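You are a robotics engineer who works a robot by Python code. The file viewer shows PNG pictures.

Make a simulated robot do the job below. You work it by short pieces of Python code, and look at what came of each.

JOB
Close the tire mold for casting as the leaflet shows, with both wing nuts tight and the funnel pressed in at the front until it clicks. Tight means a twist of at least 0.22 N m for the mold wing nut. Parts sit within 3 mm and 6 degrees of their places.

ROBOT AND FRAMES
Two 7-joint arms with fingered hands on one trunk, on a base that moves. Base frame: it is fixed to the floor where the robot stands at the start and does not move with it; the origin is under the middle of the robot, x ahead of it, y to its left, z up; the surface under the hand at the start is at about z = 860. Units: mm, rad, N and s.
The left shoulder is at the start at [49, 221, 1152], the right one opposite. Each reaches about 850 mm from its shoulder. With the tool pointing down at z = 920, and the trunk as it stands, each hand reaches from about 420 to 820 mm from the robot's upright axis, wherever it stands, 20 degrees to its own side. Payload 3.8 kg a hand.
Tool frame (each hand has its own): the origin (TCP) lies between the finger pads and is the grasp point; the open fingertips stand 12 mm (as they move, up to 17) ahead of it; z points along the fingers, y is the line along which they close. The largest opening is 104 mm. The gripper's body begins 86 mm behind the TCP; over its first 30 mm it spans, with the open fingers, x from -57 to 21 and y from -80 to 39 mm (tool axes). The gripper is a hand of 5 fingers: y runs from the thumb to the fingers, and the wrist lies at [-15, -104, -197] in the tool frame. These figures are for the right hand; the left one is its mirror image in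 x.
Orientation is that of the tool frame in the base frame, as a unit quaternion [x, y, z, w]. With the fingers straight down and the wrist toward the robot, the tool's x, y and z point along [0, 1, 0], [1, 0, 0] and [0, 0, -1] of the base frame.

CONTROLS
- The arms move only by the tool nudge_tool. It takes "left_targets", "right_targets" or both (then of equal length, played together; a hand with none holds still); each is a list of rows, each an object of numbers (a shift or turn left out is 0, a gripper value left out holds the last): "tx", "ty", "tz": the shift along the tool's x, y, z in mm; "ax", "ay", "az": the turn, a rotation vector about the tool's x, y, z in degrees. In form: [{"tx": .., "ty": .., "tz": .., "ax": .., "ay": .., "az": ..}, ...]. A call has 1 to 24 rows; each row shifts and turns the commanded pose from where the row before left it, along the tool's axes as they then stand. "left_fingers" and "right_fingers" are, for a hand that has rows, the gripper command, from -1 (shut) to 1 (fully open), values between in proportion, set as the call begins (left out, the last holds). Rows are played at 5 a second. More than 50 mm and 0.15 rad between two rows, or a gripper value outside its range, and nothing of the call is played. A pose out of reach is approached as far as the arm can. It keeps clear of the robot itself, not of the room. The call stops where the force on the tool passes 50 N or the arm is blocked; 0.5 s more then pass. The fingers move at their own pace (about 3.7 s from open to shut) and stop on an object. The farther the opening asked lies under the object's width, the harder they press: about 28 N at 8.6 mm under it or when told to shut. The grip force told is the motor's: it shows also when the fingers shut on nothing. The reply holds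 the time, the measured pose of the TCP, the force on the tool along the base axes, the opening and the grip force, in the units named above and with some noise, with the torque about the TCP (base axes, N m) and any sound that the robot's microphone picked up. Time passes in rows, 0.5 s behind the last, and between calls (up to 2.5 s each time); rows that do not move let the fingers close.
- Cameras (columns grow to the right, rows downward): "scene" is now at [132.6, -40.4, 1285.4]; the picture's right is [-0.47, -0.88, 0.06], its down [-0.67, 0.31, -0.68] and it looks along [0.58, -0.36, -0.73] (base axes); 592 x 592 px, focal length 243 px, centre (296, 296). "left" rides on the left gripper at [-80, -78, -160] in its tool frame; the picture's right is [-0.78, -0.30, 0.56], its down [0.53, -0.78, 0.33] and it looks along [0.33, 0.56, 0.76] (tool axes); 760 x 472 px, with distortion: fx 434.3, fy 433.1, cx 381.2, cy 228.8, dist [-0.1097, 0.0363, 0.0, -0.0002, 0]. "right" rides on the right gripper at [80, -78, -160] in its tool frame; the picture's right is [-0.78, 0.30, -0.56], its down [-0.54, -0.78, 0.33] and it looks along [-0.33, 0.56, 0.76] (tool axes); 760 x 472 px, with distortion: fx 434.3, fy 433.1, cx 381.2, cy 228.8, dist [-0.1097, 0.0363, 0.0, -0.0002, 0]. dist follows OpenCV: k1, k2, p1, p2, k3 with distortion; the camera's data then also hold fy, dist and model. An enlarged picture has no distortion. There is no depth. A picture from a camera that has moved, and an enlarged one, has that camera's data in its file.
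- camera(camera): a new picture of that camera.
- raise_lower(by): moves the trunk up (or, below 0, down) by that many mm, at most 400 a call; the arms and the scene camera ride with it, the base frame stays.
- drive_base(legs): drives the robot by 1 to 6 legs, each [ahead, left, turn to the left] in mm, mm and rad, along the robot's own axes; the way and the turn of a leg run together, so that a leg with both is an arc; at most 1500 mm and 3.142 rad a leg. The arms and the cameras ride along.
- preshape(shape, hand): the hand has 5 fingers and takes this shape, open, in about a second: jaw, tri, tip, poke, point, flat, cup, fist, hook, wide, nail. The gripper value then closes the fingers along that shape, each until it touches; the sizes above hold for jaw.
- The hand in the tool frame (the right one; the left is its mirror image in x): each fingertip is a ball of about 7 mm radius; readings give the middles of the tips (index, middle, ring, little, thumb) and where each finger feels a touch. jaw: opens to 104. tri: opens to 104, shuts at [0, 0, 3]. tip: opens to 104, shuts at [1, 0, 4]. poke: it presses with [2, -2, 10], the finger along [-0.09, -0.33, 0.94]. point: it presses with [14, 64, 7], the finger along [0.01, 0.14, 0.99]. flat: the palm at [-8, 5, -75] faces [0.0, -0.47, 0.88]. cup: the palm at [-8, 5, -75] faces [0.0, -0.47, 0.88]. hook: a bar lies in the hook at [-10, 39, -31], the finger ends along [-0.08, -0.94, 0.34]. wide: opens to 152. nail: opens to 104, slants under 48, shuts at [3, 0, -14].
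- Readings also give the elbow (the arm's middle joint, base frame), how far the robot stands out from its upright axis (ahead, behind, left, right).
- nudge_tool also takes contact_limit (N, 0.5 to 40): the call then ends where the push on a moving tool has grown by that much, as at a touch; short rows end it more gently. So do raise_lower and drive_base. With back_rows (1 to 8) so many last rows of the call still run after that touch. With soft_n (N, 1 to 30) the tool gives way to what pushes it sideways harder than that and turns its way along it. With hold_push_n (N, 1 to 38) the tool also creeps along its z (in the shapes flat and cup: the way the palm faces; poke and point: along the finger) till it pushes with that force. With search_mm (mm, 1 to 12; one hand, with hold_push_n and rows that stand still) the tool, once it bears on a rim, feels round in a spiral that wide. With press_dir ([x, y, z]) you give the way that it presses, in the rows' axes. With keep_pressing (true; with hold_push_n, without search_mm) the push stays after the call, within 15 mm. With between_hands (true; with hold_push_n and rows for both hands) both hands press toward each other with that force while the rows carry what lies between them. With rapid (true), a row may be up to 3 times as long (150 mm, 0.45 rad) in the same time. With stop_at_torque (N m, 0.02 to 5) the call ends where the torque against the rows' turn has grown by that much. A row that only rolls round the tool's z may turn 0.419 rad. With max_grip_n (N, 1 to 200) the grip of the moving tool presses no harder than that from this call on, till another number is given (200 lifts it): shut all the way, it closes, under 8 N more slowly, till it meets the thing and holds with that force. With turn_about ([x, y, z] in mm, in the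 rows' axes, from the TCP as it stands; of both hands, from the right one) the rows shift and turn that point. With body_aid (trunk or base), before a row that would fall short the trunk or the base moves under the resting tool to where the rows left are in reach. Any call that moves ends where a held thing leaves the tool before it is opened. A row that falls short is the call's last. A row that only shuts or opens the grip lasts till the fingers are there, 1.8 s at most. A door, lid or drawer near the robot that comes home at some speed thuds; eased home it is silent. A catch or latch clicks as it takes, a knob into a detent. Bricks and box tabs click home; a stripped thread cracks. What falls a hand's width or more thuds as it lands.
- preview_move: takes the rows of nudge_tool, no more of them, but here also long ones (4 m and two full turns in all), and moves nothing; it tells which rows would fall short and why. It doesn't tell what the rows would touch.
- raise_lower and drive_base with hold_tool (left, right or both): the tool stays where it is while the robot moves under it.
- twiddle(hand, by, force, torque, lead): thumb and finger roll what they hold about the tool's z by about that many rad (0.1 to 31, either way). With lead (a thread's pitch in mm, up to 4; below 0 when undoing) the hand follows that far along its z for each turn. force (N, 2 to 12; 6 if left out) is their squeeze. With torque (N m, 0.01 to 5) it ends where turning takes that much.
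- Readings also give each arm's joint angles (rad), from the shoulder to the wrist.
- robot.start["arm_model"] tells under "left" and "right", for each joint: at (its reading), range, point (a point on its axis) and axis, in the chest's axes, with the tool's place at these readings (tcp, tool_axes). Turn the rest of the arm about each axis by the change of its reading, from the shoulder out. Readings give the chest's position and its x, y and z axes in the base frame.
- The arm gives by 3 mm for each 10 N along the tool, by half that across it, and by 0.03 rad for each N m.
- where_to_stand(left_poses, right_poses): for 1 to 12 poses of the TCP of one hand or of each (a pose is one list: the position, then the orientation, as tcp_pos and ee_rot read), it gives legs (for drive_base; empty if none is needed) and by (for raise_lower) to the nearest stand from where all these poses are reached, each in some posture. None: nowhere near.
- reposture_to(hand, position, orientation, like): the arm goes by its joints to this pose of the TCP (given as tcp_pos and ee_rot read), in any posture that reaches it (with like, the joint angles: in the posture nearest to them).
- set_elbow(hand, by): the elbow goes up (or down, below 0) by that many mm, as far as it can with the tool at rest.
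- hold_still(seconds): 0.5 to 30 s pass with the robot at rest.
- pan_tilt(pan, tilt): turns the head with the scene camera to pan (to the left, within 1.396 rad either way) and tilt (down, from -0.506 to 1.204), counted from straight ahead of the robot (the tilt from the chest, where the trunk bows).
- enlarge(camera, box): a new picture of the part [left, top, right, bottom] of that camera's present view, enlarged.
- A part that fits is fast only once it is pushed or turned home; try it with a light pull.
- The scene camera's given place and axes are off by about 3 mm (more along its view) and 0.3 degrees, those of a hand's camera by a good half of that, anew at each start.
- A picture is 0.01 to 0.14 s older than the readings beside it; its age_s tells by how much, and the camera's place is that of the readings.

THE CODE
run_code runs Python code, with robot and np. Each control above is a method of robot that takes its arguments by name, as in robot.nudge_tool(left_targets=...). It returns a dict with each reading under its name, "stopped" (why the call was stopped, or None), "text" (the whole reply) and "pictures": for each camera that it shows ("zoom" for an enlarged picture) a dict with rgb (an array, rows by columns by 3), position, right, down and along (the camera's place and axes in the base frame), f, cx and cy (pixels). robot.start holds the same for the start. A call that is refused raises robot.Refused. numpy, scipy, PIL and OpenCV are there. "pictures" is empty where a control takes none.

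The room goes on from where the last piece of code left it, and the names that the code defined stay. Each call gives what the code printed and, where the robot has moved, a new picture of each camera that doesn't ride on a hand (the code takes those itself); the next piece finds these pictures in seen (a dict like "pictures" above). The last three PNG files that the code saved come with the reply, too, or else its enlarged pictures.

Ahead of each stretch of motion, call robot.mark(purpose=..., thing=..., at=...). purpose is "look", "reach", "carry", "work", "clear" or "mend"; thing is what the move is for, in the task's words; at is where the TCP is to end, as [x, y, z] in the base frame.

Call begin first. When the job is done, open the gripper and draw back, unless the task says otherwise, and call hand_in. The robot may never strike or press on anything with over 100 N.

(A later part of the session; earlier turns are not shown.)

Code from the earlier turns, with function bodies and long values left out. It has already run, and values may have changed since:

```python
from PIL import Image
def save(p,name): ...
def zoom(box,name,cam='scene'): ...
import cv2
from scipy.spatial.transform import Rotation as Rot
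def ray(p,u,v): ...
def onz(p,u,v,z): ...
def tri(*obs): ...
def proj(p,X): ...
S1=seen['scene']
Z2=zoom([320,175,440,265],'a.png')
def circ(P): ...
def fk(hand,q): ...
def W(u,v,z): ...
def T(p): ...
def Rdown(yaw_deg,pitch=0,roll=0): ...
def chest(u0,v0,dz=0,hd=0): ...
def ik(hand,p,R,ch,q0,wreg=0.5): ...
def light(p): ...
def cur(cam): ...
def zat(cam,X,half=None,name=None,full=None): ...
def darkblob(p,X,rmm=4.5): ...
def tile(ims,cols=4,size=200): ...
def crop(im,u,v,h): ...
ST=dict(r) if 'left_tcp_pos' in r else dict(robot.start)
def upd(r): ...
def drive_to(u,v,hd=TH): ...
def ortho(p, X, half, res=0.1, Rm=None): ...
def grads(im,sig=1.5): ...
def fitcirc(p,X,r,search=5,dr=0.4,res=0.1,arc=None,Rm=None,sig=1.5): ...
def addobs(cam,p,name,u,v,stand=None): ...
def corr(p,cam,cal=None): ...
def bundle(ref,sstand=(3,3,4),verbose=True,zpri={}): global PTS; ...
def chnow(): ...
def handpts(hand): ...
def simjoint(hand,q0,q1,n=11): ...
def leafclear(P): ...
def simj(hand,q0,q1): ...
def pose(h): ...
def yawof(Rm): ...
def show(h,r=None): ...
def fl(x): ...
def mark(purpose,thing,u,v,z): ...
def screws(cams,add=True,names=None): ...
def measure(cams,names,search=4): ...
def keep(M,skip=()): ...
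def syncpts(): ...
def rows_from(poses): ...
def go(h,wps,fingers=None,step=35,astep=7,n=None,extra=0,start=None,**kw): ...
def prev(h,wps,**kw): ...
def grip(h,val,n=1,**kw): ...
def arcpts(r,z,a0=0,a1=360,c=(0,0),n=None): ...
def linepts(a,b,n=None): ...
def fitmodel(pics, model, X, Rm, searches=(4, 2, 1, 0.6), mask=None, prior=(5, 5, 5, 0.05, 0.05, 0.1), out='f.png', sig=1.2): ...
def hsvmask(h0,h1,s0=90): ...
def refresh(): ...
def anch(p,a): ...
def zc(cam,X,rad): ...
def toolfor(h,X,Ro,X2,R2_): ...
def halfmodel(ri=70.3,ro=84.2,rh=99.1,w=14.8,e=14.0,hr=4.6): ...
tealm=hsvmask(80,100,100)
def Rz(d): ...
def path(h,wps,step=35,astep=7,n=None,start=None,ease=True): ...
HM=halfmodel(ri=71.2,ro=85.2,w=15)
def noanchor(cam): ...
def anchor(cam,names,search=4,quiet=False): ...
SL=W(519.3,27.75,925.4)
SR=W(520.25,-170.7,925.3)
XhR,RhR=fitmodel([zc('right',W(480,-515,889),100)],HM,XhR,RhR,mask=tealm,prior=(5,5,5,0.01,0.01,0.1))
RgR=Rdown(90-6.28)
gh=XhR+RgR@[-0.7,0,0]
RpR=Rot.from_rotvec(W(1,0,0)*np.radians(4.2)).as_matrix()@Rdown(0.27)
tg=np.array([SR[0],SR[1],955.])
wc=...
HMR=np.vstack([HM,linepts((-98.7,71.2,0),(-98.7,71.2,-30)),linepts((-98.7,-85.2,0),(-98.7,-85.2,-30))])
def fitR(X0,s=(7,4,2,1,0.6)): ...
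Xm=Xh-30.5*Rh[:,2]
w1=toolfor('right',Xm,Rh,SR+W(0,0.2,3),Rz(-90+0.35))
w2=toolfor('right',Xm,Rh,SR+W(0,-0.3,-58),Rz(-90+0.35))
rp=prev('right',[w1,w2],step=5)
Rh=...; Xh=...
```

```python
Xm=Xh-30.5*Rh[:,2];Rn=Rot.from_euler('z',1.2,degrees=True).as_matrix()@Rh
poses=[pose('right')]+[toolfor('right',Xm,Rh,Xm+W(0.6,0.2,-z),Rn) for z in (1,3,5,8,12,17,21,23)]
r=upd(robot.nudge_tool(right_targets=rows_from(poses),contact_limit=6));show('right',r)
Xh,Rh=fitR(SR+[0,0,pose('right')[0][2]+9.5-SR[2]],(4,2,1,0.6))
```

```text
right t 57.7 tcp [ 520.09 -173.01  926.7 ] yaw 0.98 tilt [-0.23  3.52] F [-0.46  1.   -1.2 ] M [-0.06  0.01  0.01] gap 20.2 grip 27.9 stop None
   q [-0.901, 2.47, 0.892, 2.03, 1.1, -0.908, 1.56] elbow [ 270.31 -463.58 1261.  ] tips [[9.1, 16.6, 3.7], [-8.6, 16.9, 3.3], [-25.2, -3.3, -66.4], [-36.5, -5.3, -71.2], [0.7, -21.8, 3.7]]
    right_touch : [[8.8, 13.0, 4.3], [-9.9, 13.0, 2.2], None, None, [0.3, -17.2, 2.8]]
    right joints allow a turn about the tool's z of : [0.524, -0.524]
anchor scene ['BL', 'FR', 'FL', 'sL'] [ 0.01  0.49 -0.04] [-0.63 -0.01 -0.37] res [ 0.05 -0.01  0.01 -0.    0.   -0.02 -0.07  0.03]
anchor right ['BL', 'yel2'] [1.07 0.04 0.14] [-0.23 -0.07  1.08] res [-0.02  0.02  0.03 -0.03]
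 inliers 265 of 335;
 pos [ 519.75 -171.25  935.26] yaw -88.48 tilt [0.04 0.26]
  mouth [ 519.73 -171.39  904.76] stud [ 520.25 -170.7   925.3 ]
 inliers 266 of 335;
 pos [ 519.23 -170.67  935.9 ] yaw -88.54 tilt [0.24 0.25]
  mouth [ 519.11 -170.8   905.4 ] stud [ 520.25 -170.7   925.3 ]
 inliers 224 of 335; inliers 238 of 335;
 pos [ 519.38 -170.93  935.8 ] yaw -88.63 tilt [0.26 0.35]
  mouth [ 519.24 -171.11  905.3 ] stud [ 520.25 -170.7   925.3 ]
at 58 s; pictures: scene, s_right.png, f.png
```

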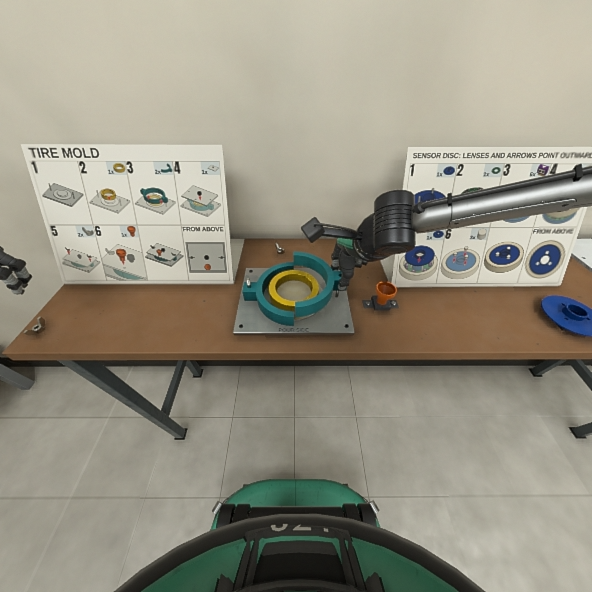

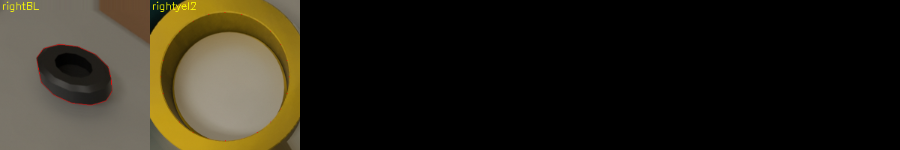

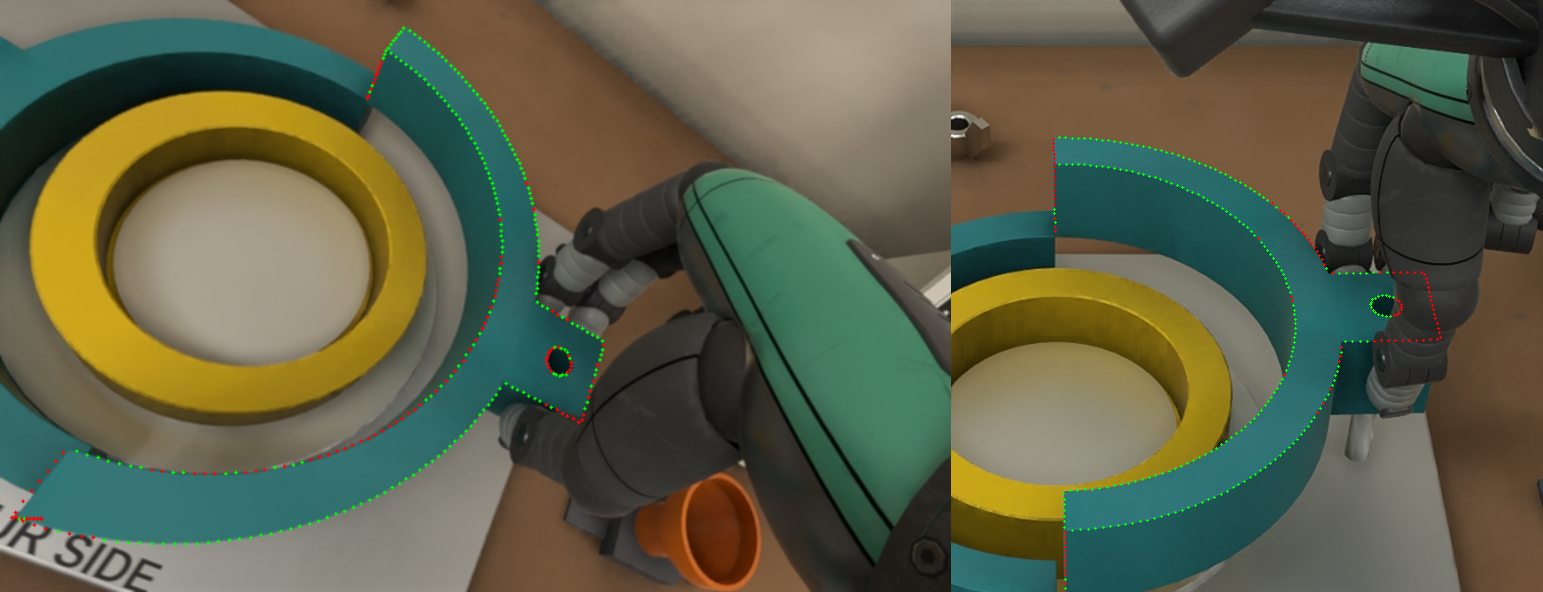

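```python
Xm=Xh-15*Rh[:,2];Rn=Rot.from_euler('z',-0.7,degrees=True).as_matrix()@Rh
poses=[pose('right'),toolfor('right',Xm,Rh,Xm+W(0.6,-0.1,-2),Rn)]
r=upd(robot.nudge_tool(right_targets=rows_from(poses),contact_limit=6));show('right',r)
Xh,Rh=fitR(SR+[0,0,pose('right')[0][2]+9.5-SR[2]],(4,2,1,0.6))
zoom([270,250,320,330],'a.png');
```

```text
right t 58.3 tcp [ 521.93 -171.27  923.7 ] yaw 0.41 tilt [-0.17  3.36] F [-0.04  0.09 -1.  ] M [-0.06  0.02  0.02] gap 20.2 grip 27.8 stop None
   q [-0.906, 2.475, 0.892, 2.026, 1.093, -0.913, 1.574] elbow [ 274.24 -460.88 1254.8 ] tips [[9.1, 16.6, 3.7], [-8.6, 16.9, 3.3], [-25.2, -3.3, -66.4], [-36.5, -5.3, -71.2], [0.7, -21.8, 3.7]]
    right_touch : [[8.7, 12.9, 3.8], [-9.9, 13.6, 3.6], None, None, [-0.2, -17.5, 3.1]]
    right joints allow a turn about the tool's z of : [0.524, -0.524]
anchor scene ['BL', 'FR', 'FL', 'sL'] [-0.04  0.5  -0.05] [-0.66 -0.05 -0.36] res [ 0.05 -0.01  0.01 -0.    0.   -0.03 -0.07  0.04]
anchor right ['BL', 'yel2'] [ 0.76  0.33 -0.5 ] [-0.47  0.49  1.14] res [-0.02  0.03  0.02 -0.04]
 inliers 280 of 335;
 pos [ 520.31 -171.21  932.83] yaw -88.98 tilt [-0.1   0.15]
  mouth [ 520.36 -171.29  902.33] stud [ 520.25 -170.7   925.3 ]
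 inliers 280 of 335;
 pos [ 519.48 -170.65  933.97] yaw -88.98 tilt [0.29 0.05]
  mouth [ 519.33 -170.68  903.47] stud [ 520.25 -170.7   925.3 ]
 inliers 239 of 335; inliers 259 of 335;
 pos [ 519.94 -170.91  933.49] yaw -89.13 tilt [0.25 0.22]
  mouth [ 519.81 -171.03  902.99] stud [ 520.25 -170.7   925.3 ]
at 58 s; pictures: scene, s_right.png, f.png, a.png
```

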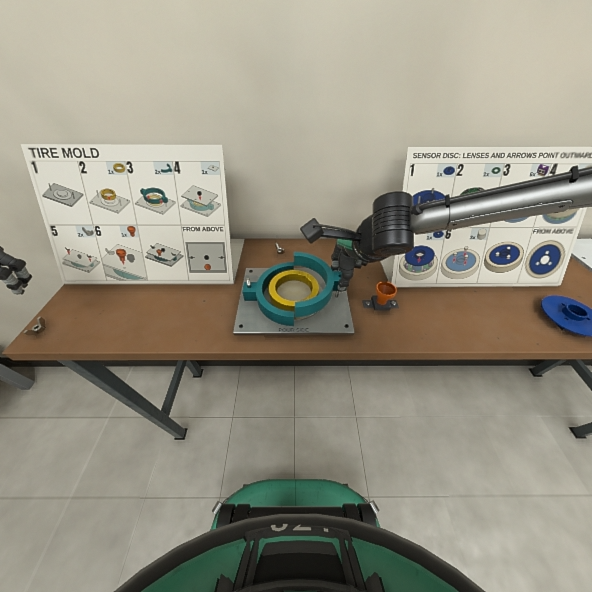

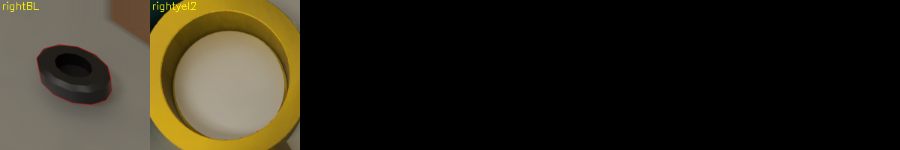

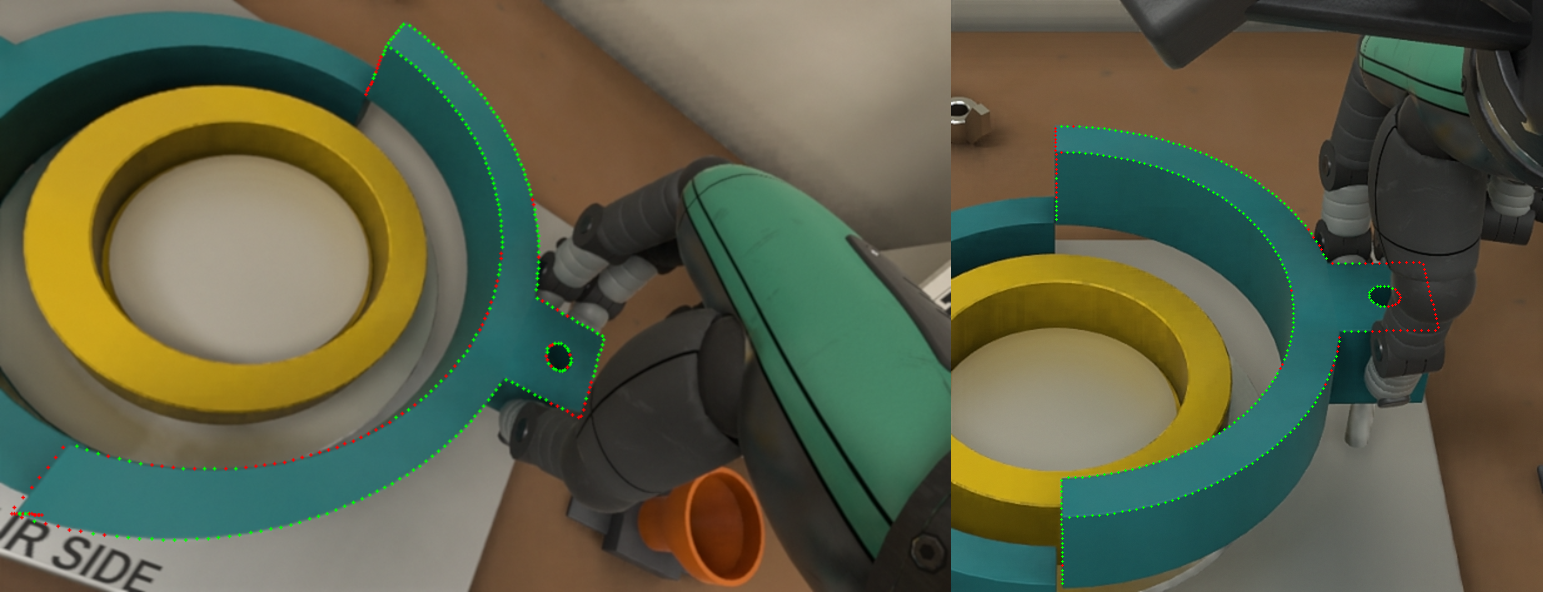

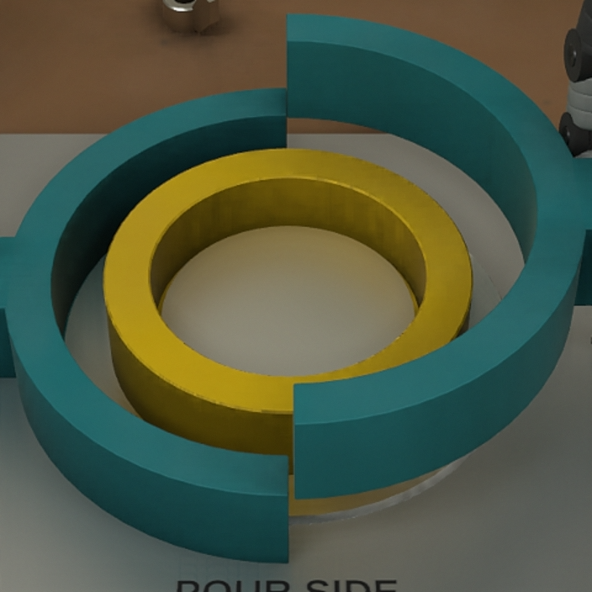

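```python
Xm=Xh-15*Rh[:,2];Rn=Rot.from_euler('z',-0.45,degrees=True).as_matrix()@Rh
poses=[pose('right')]+[toolfor('right',Xm,Rh,Xm+W(0.1,-0.1,-z),Rn) for z in (0.3,2,4,7,11,16,21,25,28,30,32,34,36)]
r=upd(robot.nudge_tool(right_targets=rows_from(poses),contact_limit=5));show('right',r)
Xh,Rh=fitR(SR+[0,0,pose('right')[0][2]+9.5-SR[2]],(4,2,1,0.6))
zoom([255,255,335,335],'a.png');
```

```text
right t 61.7 tcp [ 521.65 -173.28  890.5 ] yaw 0.06 tilt [-0.29  3.17] F [0.49 1.55 0.8 ] M [-0.05  0.03  0.08] gap 19.7 grip 28.0 stop stopped in row 13 (right hand): the force on the tool changed by as much as was asked; the commanded pose now lies on the row's line, as far along as the tool got
   q [-0.972, 2.501, 0.864, 2.009, 0.997, -0.89, 1.651] elbow [ 283.37 -456.09 1246.1 ] tips [[6.1, 16.6, 3.3], [-8.0, 16.5, 3.9], [-25.2, -3.3, -66.4], [-36.5, -5.3, -71.2], [0.7, -21.8, 3.7]]
    right_touch : [[6.5, 12.7, 3.5], [-8.6, 12.2, 3.3], None, None, [0.2, -17.7, 2.8]]
    right joints allow a turn about the tool's z of : [0.349, -0.524]
    stopped in row 13 (right hand) : the force on the tool changed by as much as was asked; the commanded pose now lies on the row's line, as far along as the tool got
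anchor scene ['BL', 'FR', 'FL', 'sL'] [ 0.03  0.56 -0.09] [-0.77 -0.02 -0.53] res [ 0.06 -0.01  0.01 -0.01 -0.   -0.03 -0.08  0.05]
anchor right ['yel2'] [0.73 0.25 0.39] [ 0.14 -0.39 -0.01] res [ 0.   -0.01]
 inliers 252 of 335;
 pos [ 520.42 -171.49  900.11] yaw -90.25 tilt [-0.06 -0.22]
  mouth [ 520.45 -171.37  869.61] stud [ 520.25 -170.7   925.3 ]
 inliers 261 of 335;
 pos [ 518.18 -170.71  902.81] yaw -90.43 tilt [0.37 0.04]
  mouth [ 517.99 -170.73  872.31] stud [ 520.25 -170.7   925.3 ]
 inliers 213 of 335; inliers 249 of 335;
 pos [ 520.29 -171.13  900.8 ] yaw -90.22 tilt [ 0.15 -0.1 ]
  mouth [ 520.21 -171.08  870.3 ] stud [ 520.25 -170.7   925.3 ]
at 62 s; pictures: scene, s_right.png, f.png, a.png
```

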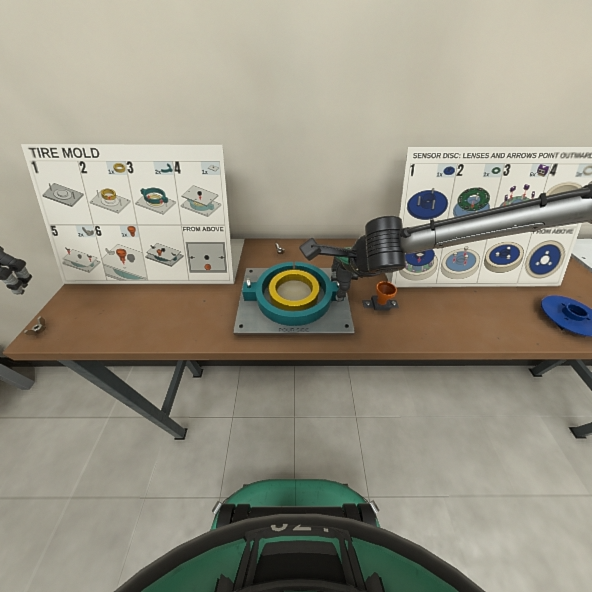

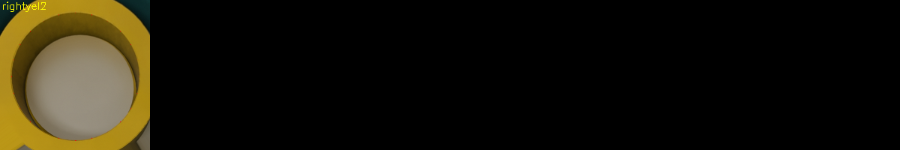

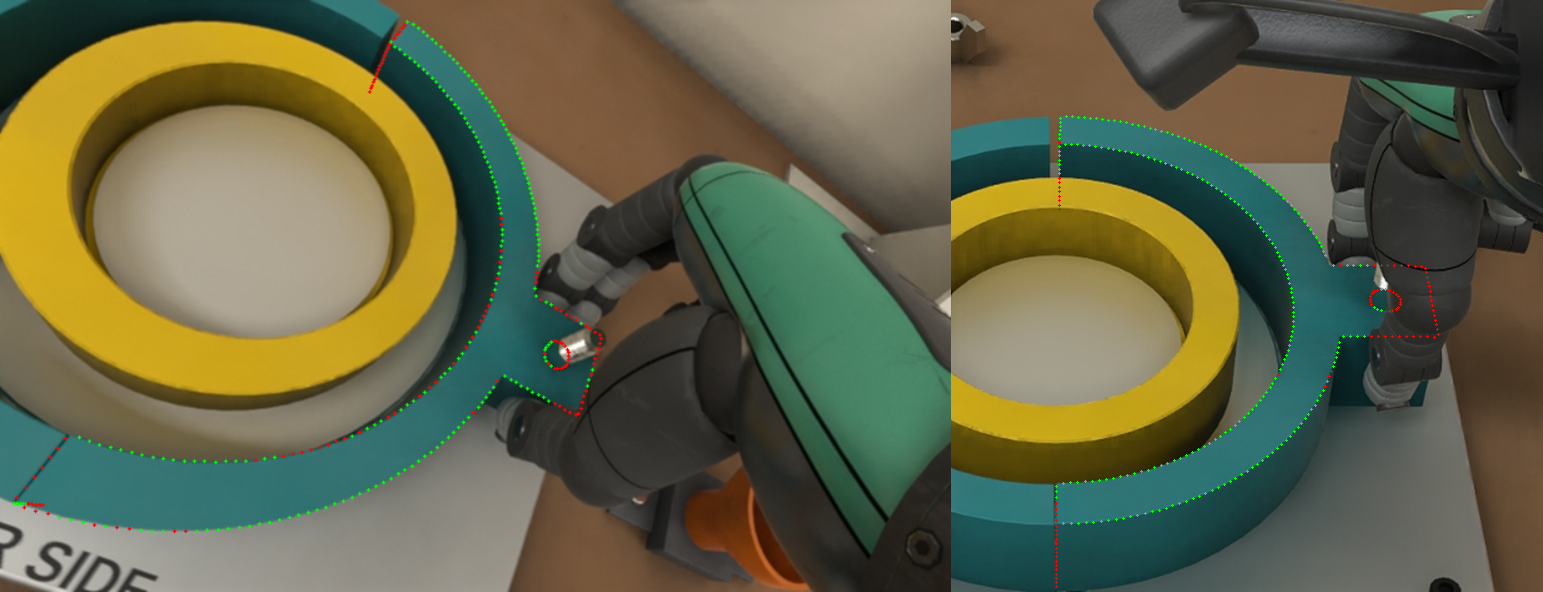

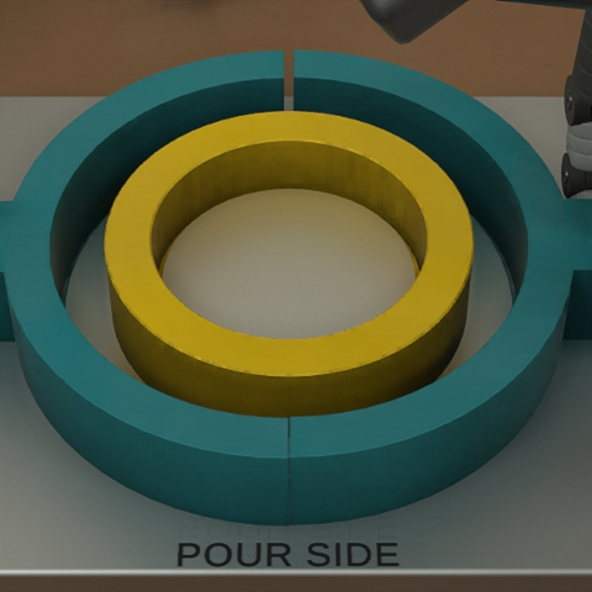

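```python
Rn=Rot.from_euler('z',0.6,degrees=True).as_matrix()@Rh
r=upd(robot.nudge_tool(right_targets=rows_from([pose('right'),toolfor('right',Xh,Rh,Xh+W(0,1.2,0),Rn)])));show('right')
mark('clear','right half ring',500,-215,1000)
r=grip('right',0.0)
p0,R0_=pose('right')
q0=np.array(ST['right_joint angles'])
# lid and next posture
cS1=corr(S1,'scene');cZ2=corr(Z2,'scene')
print('knob',T(onz(cZ2,142,300,895)),'holes',[T(onz(cZ2,u,v,867)) for u,v in[(74,353),(193,305),(196,354)]],'corner',T(onz(cZ2,131,271,867)))
for pos,yaw in [((500,-215,1000),10),((480,-300,1020),20)]:
    qa,e=ik('right',W(*pos),Rdown(yaw),chnow(),q0);print(qa,e)
    for pos2,yaw2 in [((470,-400,1020),20),((480,-350,1020),30)]:
        qb,e=ik('right',W(*pos2),Rdown(yaw2),chnow(),np.array([0.6,1.3,-0.3,2.1,1.4,-1.2,0.2]));print('  ',qb,e,simj('right',qa,qb))
```

```text
right t 62.1 tcp [ 521.74 -173.23  890.5 ] yaw 0.73 tilt [-0.28  3.43] F [-0.32  1.4   0.  ] M [-0.02  0.    0.05] gap 19.7 grip 27.9 stop None
   q [-0.972, 2.501, 0.862, 2.007, 0.998, -0.885, 1.642] elbow [ 281.51 -456.84 1244.9 ] tips [[6.1, 16.6, 3.3], [-8.0, 16.5, 3.9], [-25.2, -3.3, -66.4], [-36.5, -5.3, -71.2], [0.7, -21.8, 3.7]]
right t 63.8 tcp [ 521.87 -173.28  890.1 ] yaw 0.73 tilt [-0.28  3.43] F [0.29 0.57 0.  ] M [0.02 0.01 0.02] gap 51.4 grip 0.1 stop None
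   q [-0.972, 2.501, 0.862, 2.007, 0.997, -0.885, 1.642] elbow [ 281.88 -453.36 1244.4 ] tips [[8.1, 32.9, 4.9], [-8.1, 33.6, 4.2], [-24.9, -8.4, -56.6], [-36.6, -9.3, -62.4], [0.0, -33.9, 3.0]]
    left_mean force : [0.08, -0.05, -0.36]
    right_mean force : [0.28, 0.01, 0.36]
    right joints allow a turn about the tool's z of : [0.349, -0.524]
knob [ 669.61 -958.93  895.  ] holes [array([ 665.46, -865.56,  867.  ]), array([  675.25, -1063.37,   867.  ]), array([ 607.07, -969.63,  867.  ])] corner [  760.07 -1074.59   867.  ]
[-0.72  2.25  0.94  2.13  1.31 -0.96  1.14] 0.0017749426795755725
   [ 0.6   1.53 -0.24  2.09  1.52 -1.15  0.21] 0.0018004215827499132 (50, 35)
   [ 0.78  1.23 -0.33  2.07  1.41 -1.36  0.11] 0.0010101980619948601 (50, 95)
[-0.71  1.86  1.    2.17  1.47 -1.01  0.58] 0.0033378174575622982
   [ 0.6   1.53 -0.24  2.09  1.52 -1.15  0.21] 0.0018004215827499132 (72, 10)
   [ 0.78  1.23 -0.33  2.07  1.41 -1.36  0.11] 0.0010101980619948601 (69, 68)
at 64 s; pictures: scene
```

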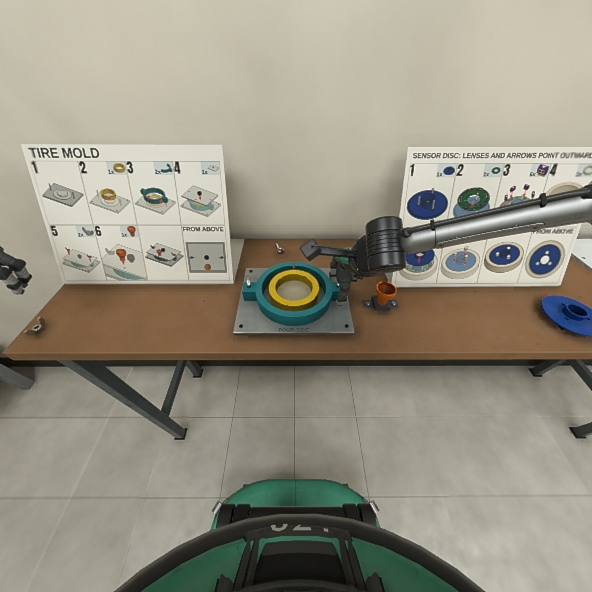

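```python
r=go('right',[(p0+[0,0,55],R0_),(W(495,-230,995),Rdown(8))],step=35)
qa=np.array(ST['right_joint angles']);qb,e=ik('right',W(480,-420,1020),Rdown(5),chnow(),np.array([0.7,1.3,-0.4,2.1,1.4,-1.2,0.2]));print(qb,e,simj('right',qa,qb))
mark('reach','mold lid (its knob)',670,-964,890)
r=upd(robot.reposture_to(hand='right',position=fl(W(480,-420,1020)),orientation=fl(Rot.from_matrix(Rdown(5)).as_quat()),like=fl(qb)));show('right',r)
anchor('scene',['BL','BR','FR','FL','sR','sL'],quiet=True)
ps=zc('scene',W(520,-71,900),130)
XhL,RhL=fitmodel([ps],HM,SL+[0,0,-24.4],Rz(90.3),mask=tealm,out='h.png',prior=(5,5,0.001,0.02,0.02,0.1))
XhR,RhR=fitmodel([ps],HM,SR+[0,0,-24.3],Rz(-89.7),mask=tealm,out='h.png',prior=(5,5,0.001,0.02,0.02,0.1))
```

```text
right t 65.3 tcp [ 494.79 -229.18  996.5 ] yaw 7.97 tilt [0.11 0.2 ] F [ 0.25 -0.54 -0.7 ] M [ 0.01 -0.    0.01] gap 51.0 grip 0.1 stop None
   q [-0.649, 2.225, 0.846, 2.166, 1.302, -0.939, 1.176] elbow [ 203.24 -519.3  1273.9 ] tips [[8.1, 32.9, 4.9], [-8.1, 33.6, 4.2], [-24.9, -7.3, -56.9], [-36.6, -9.3, -62.4], [0.0, -33.9, 3.0]]
    right joints allow a turn about the tool's z of : [1.222, -2.443]
[ 0.71  1.52 -0.35  2.1   1.35 -1.21  0.5 ] 0.0009952525817412466 (54, 32)
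right t 68.1 tcp [ 479.52 -418.84 1020.4 ] yaw 4.95 tilt [0.21 0.14] F [-0.04  0.31  0.3 ] M [ 0.03 -0.01 -0.01] gap 51.0 grip 0.1 stop None
   q [0.696, 1.517, -0.342, 2.101, 1.342, -1.208, 0.501] elbow [  91.52 -590.23 1146.6 ] tips [[8.1, 32.9, 4.9], [-8.1, 33.6, 4.2], [-24.9, -7.3, -56.9], [-36.6, -9.3, -62.4], [0.0, -33.9, 3.0]]
anchor scene ['BL', 'BR', 'FR', 'FL', 'sR', 'sL'] [0.11 0.43 0.03] [-0.66  0.21 -0.28] res [ 0.06 -0.01 -0.03  0.03 -0.06 -0.01 -0.03  0.01  0.09 -0.07 -0.04  0.06]
 inliers 269 of 305;
 pos [518.73  28.18 901.  ] yaw 90.78 tilt [0.12 0.2 ]
 inliers 274 of 305;
 pos [ 519.87 -171.05  901.  ] yaw -90.16 tilt [ 0.19 -0.22]
at 68 s; pictures: scene, h.png
```

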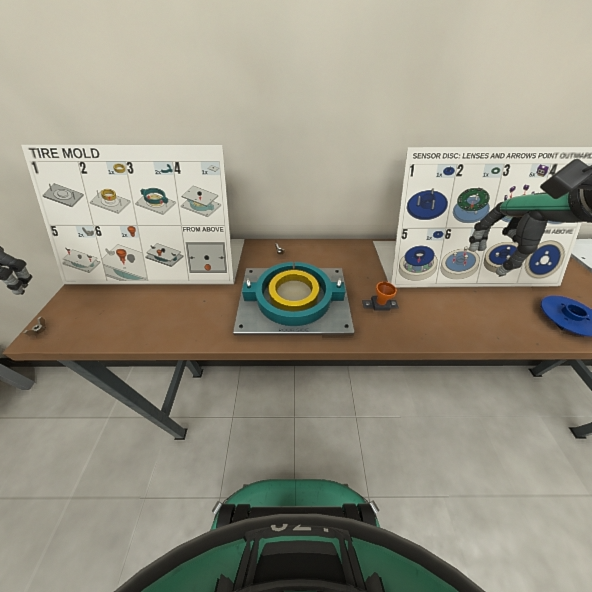

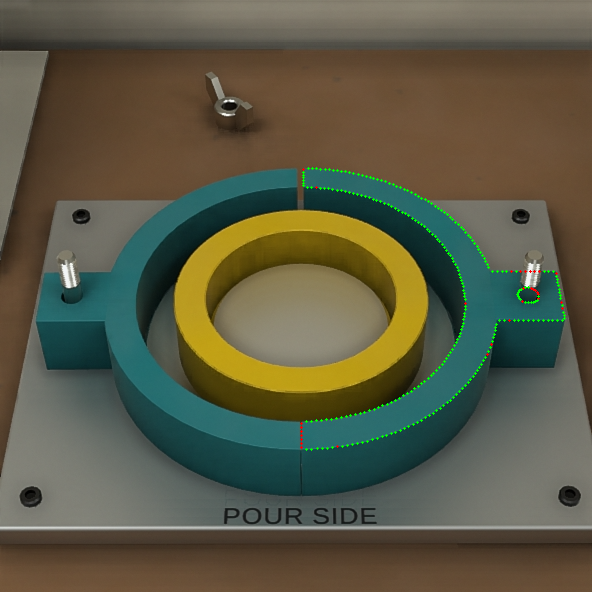

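```python
noanchor('left')
NL1=zc('left',W(432,462,868),20);save(NL1,'a.png')
NL2=zc('scene',W(432,462,868),20);save(NL2,'b.png')
r=drive_to(0,-610);show('right',r);print(ST['robot x, y, heading'],T(ST['chest position']))
STAND=2;noanchor('scene');noanchor('right')
save(cur('right'),'c.png')
```

```text
leg [-6.172830252472035, -532.3878174621238, -0.0025869837465880563]
right t 71.7 tcp [ 472.83 -955.21 1020.  ] yaw 4.70 tilt [ 0.1  -0.06] F [-0.42 -0.75  0.3 ] M [ 0.03 -0.03 -0.01] gap 51.0 grip 0.0 stop None
   q [0.695, 1.517, -0.34, 2.101, 1.342, -1.206, 0.503] elbow [   81.51 -1128.26  1146.7 ] tips [[8.1, 32.9, 4.9], [-8.1, 33.6, 4.2], [-24.9, -7.3, -56.9], [-36.6, -9.3, -62.4], [0.0, -33.9, 3.0]]
[-259.2, -554.5, -0.433] [   7.23 -611.5  1158.2 ]
at 72 s; pictures: scene, a.png, b.png, c.png
```

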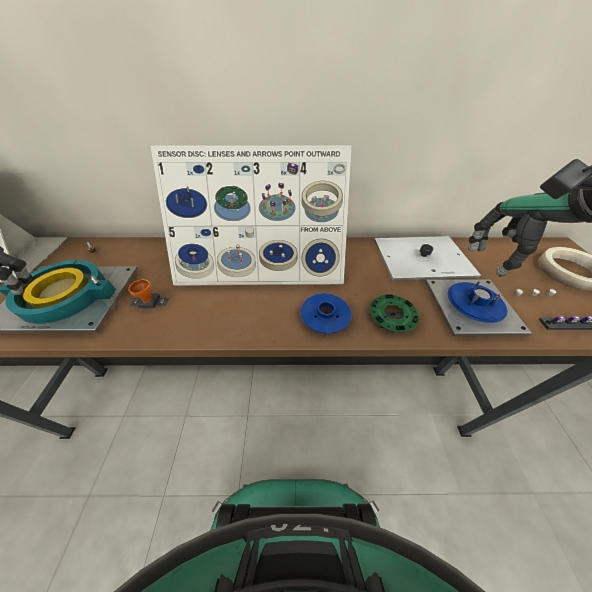

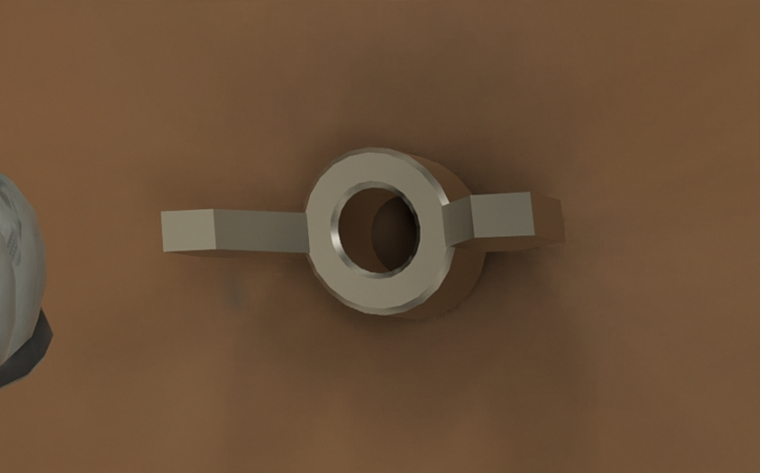

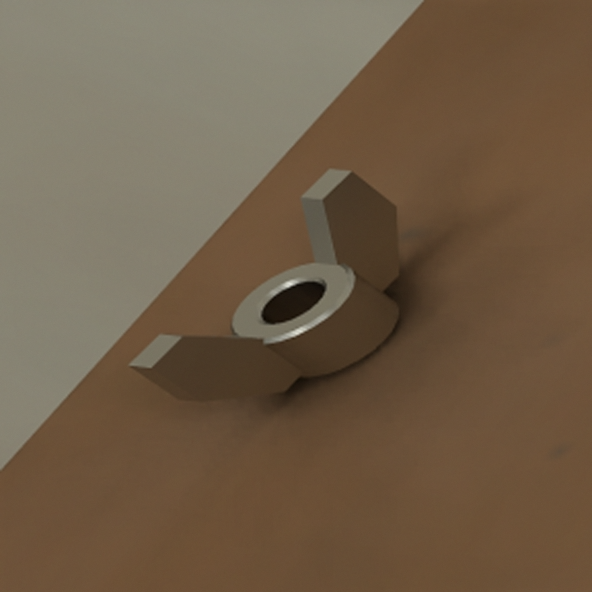

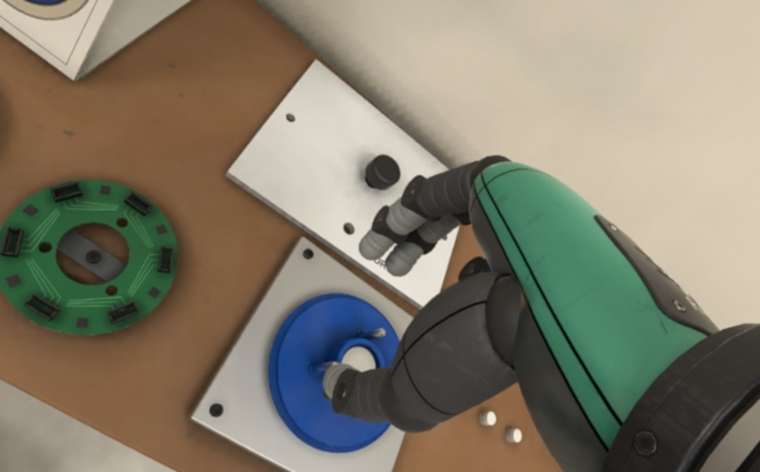

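```python
LD1=zc('scene',W(665,-965,867),150);save(LD1,'a.png')
LD2=zc('right',W(665,-950,867),110);save(LD2,'b.png')
LD3=zc('scene',W(668,-962,880),30);LD4=zc('right',W(668,-962,880),25)
Image.fromarray(np.hstack([cv2.resize(LD3['rgb'],(592,592)),np.pad(LD4['rgb'],((0,592-LD4['rgb'].shape[0]),(0,0),(0,0)))])).save('c.png')
```

```text
at 72 s; pictures: a.png, b.png, c.png
```

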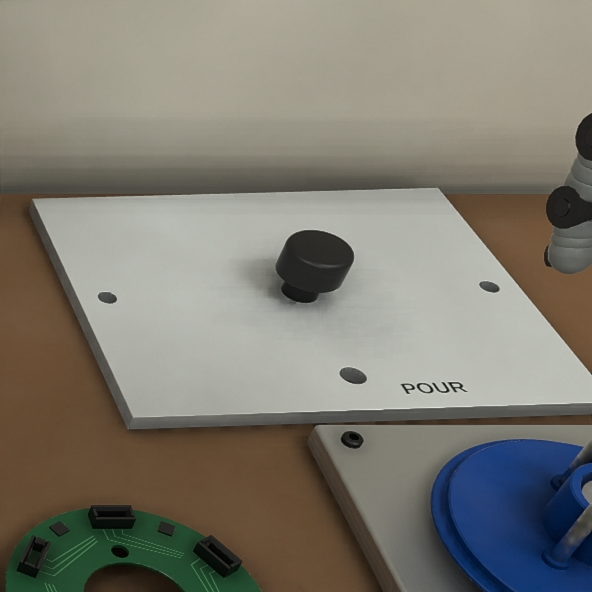

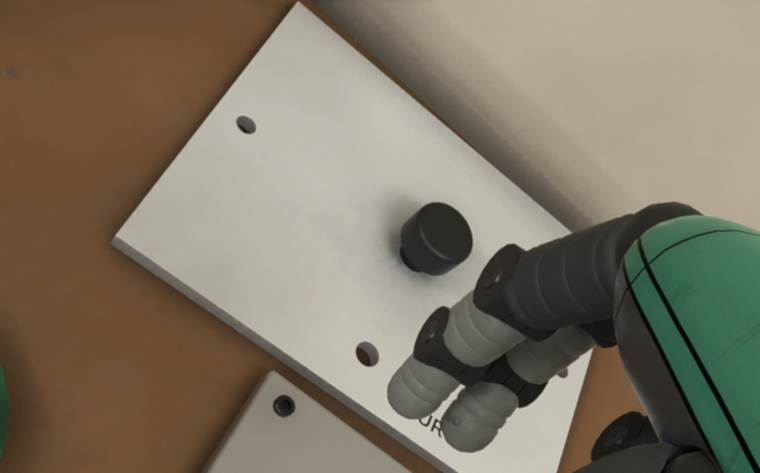

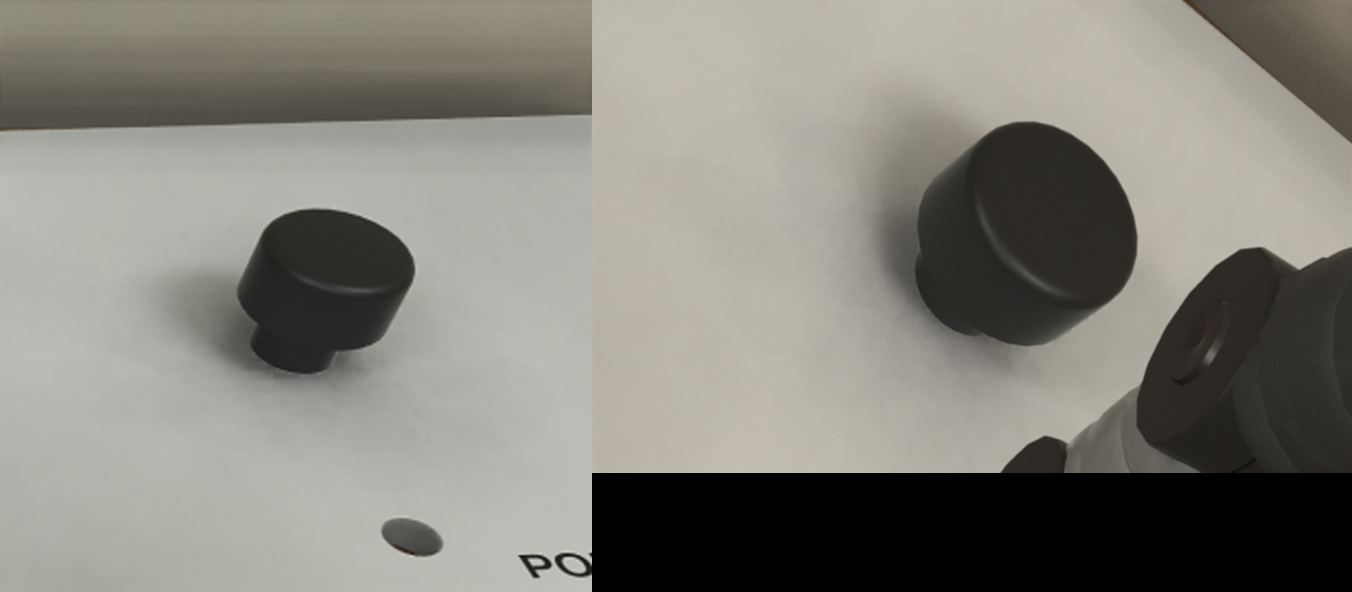

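```python
def t2(*o): X,e=tri(*o);return T(X),e
print('holeL',t2((LD1,107.5,298),(LD2,246,125)));print('pour',t2((LD1,353,376),(LD2,367,354)))
print('cFL',t2((LD1,133,417),(LD2,115,236)),'cFLb',t2((LD1,129,429),(LD2,111,244)),'cBL',t2((LD1,33,199),(LD2,299,1)))
print('knob top',t2((LD3,338,250),(LD4,1055-592,211)))
zt=866
for n,p,uv,r_ in [('hL',LD1,(107.5,298),4.6),('hL',LD2,(246,125),4.6),('hR',LD1,(489,287),4.6),('pour',LD3,(412,537),5.4),('pour',LD2,(367,354),5.4)]:
    Xc,rr,sc,v=fitcirc(p,onz(p,*uv,zt),r_,search=2,dr=0.6,sig=2.5);print(n,T(Xc),rr,sc)
print([T(onz(LD1,u,v,zt)) for u,v in[(133,417),(33,199),(438,188)]])
for z in (890,894,898): print(z,circ([T(onz(LD4,u-592,v,z)) for u,v in [(1028,122),(1137,240),(1100,160),(1122,285)]]))
print('neck',circ([T(onz(LD3,u,v,zt)) for u,v in [(251,345),(275,368),(303,374),(330,367)]]))
```

```text
holeL (array([ 669.02, -868.93,  864.05]), [0.17, 0.17])
pour (array([ 610.04, -971.07,  864.1 ]), [0.02, 0.02])
cFL (array([ 580.6 , -857.83,  864.73]), [0.18, 0.18]) cFLb (array([ 580.97, -858.27,  856.96]), [0.06, 0.06]) cBL (array([ 755.91, -850.31,  863.93]), [0.43, 0.43])
knob top (array([ 674.16, -968.06,  890.92]), [0.14, 0.14])
hL [ 666.55 -867.79  866.  ] 4.649999999999999 5.669847818942479
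hL [ 667.66 -869.    866.  ] 4.599999999999999 5.328318937829856
hR [  675.98 -1065.34   866.  ] 4.649999999999999 5.587772406116989
pour [ 608.03 -969.62  866.  ] 6.000000000000002 5.598029470124874
pour [ 608.81 -970.74  866.  ] 5.900000000000002 5.59524934019812
[array([ 579.49, -857.04,  866.  ]), array([ 752.16, -849.07,  866.  ]), array([  763.45, -1076.23,   866.  ])]
890 (array([ 674.76, -968.55]), np.float64(15.465282956976102), np.float64(0.12886509079166197))
894 (array([ 670.83, -967.34]), np.float64(15.25333983693685), np.float64(0.12709906623992417))
898 (array([ 666.91, -966.13]), np.float64(15.041396717042687), np.float64(0.12533304168812473))
neck (array([ 671.04, -966.53]), np.float64(8.826551206589466), np.float64(0.10179313599736643))
at 72 s; pictures: none, as the robot has not moved
```

```python
K=W(673.7,-968.1,887.5);RK=Rdown(22.5)
mark('reach','mold lid (its knob)',*T(K))
wps=[(K+W(-25,0,75),RK),(K+[0,0,30],RK)]
rp=prev('right',wps+[(K,RK)])
r=go('right',wps,fingers=0.12,step=32)
LIDM=np.vstack([arcpts(4.65,0,c=(0,99.2),n=24),arcpts(4.65,0,c=(0,-99.2),n=24),arcpts(6,0,c=(-63.2,0),n=24),linepts((-88,-114,0),(-88,114,0),50),linepts((88,-114,0),(88,114,0),50),linepts((-88,114,0),(88,114,0),40),linepts((-88,-114,0),(88,-114,0),40)])
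X0=W(673.7,-968.1,864.2)
Xl,Rl=fitmodel([zc('right',X0+W(-10,30,0),110),LD1],LIDM,X0,Rz(2.75),prior=(5,5,5,0.001,0.001,0.1))
pk=zc('right',W(673.7,-968.1,885),25);save(pk,'a.png')
Xl,Rl=fitmodel([zc('right',X0+W(-10,30,0),110)],LIDM,X0,Rz(2.75),prior=(5,5,5,0.001,0.001,0.1),out='g.png')
```

```text
every row is in reach
right fingertips at the last pose, as now bent (base frame): [[237.0, -1155.0, 883.0], [237.0, -1171.0, 884.0], [196.0, -1187.0, 943.0], [193.0, -1199.0, 949.0], [170.0, -1161.0, 884.0]]
right t 73.9 tcp [ 674.78 -967.97  917.4 ] yaw 22.47 tilt [-0.13  0.3 ] F [ 0.22  1.43 -0.1 ] M [-0.    0.01 -0.04] gap 57.6 grip 0.1 stop None
   q [1.169, 0.695, -0.593, 1.014, 1.122, -1.211, -0.379] elbow [  260.85 -1010.84  1053.  ] tips [[8.2, 35.2, 5.7], [-7.7, 36.3, 3.0], [-24.9, -7.3, -56.9], [-36.6, -9.3, -62.4], [-0.4, -37.2, 3.5]]
    right joints allow a turn about the tool's z of : [1.92, -0.524]
 inliers 56 of 252; inliers 193 of 252;
 pos [ 672.54 -967.52  864.99] yaw 2.51 tilt [0.35 0.18]
 inliers 105 of 252;
 pos [ 672.14 -966.72  866.16] yaw 2.35 tilt [0.34 0.46]
at 74 s; pictures: scene, f.png, a.png, g.png
```

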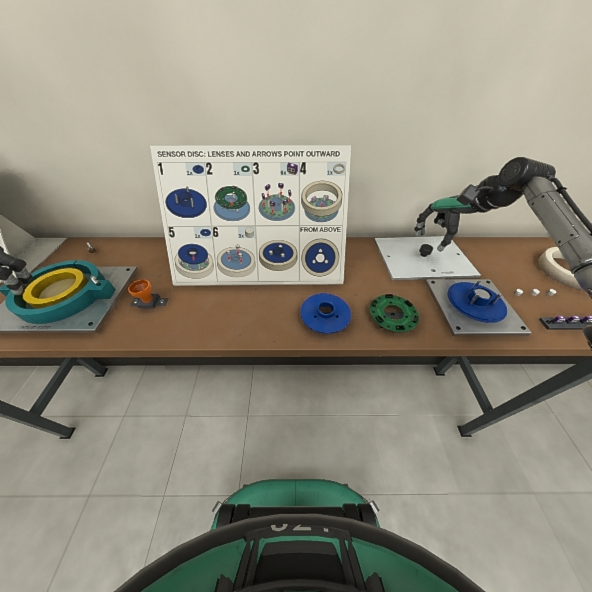

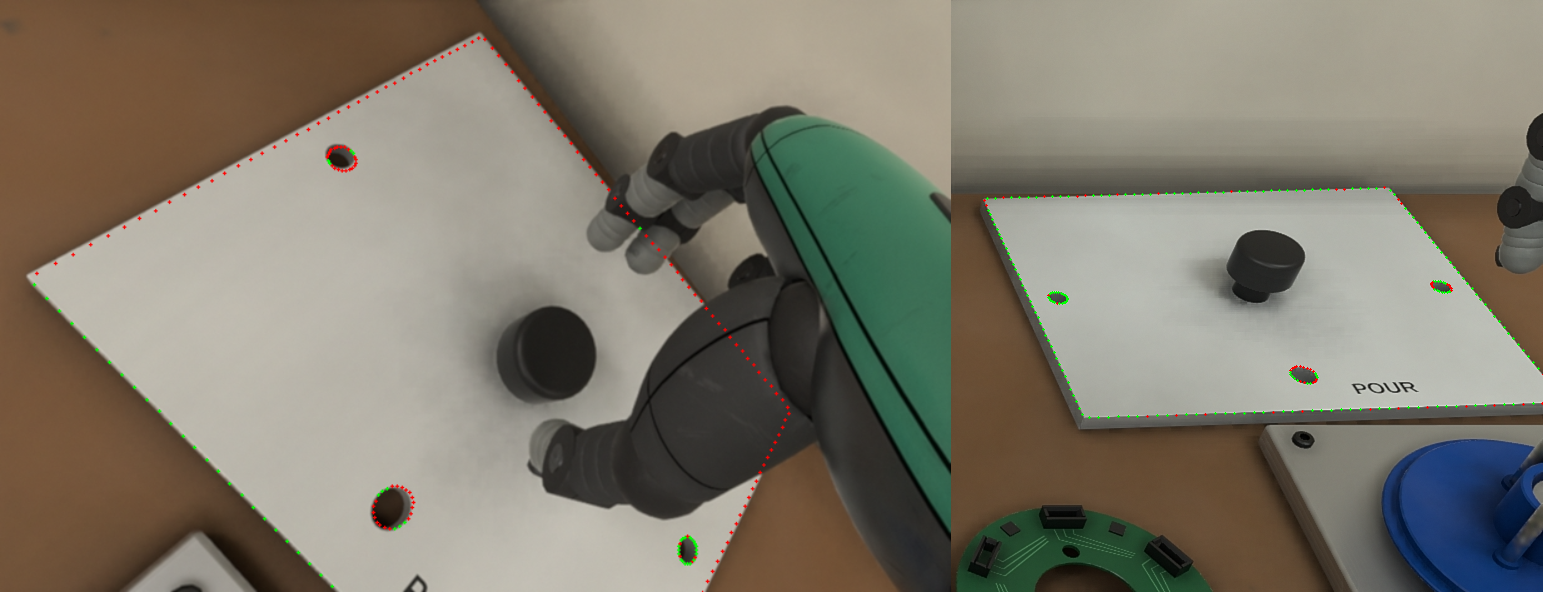

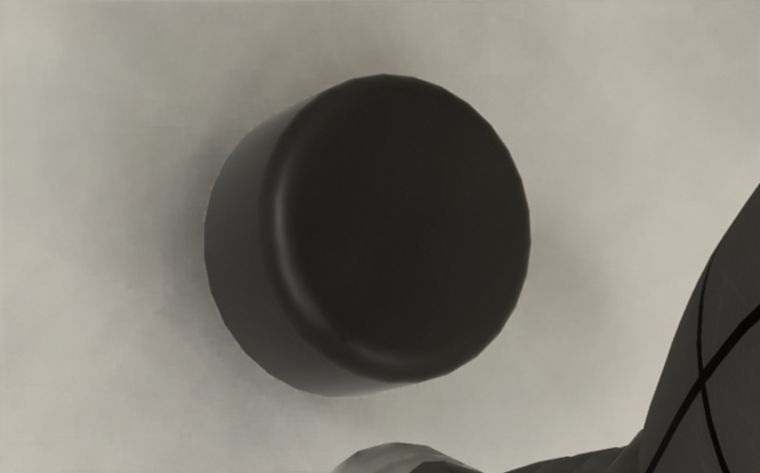

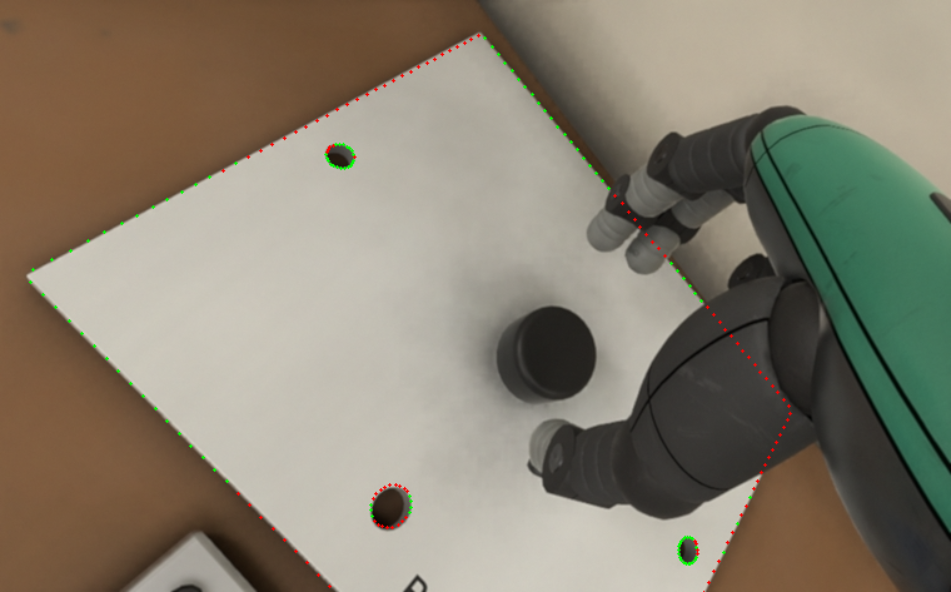

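```python
K=W(672.4,-967.0,888.5)
r=go('right',[(K,RK)],step=14)
r=grip('right',-1,max_grip_n=200)
save(cur('right'),'a.png')
```

```text
right t 75.1 tcp [ 672.42 -965.98  889.  ] yaw 22.47 tilt [-0.02 -0.36] F [ 0.18  0.08 -0.2 ] M [-0.02  0.02  0.01] gap 57.6 grip 0.1 stop None
   q [1.115, 0.693, -0.593, 1.021, 1.114, -1.161, -0.386] elbow [  254.72 -1010.7   1043.2 ] tips [[8.2, 35.2, 5.7], [-7.7, 36.3, 3.0], [-24.9, -7.3, -56.9], [-36.6, -9.3, -62.4], [-0.4, -37.2, 3.5]]
    right joints allow a turn about the tool's z of : [1.92, -0.524]
right t 77.2 tcp [ 672.33 -966.02  889.1 ] yaw 22.31 tilt [-0.08 -0.21] F [-0.21  0.45  0.7 ] M [-0.03  0.02 -0.07] gap 19.2 grip 27.8 stop None
   q [1.115, 0.693, -0.593, 1.023, 1.112, -1.161, -0.382] elbow [  254.72 -1010.7   1043.2 ] tips [[9.7, 15.7, 4.1], [-8.5, 16.2, 3.5], [-24.9, -6.7, -60.6], [-35.1, -7.2, -65.8], [0.1, -22.4, 2.5]]
    left_mean force : [0.05, 0.04, 0.0]
    right_mean force : [0.07, 0.14, 0.02]
    right_touch : [[8.3, 10.8, 4.7], [-6.6, 11.5, 4.0], None, None, [-0.8, -16.2, 3.1]]
    right joints allow a turn about the tool's z of : [1.92, -0.524]
at 77 s; pictures: scene, a.png
```

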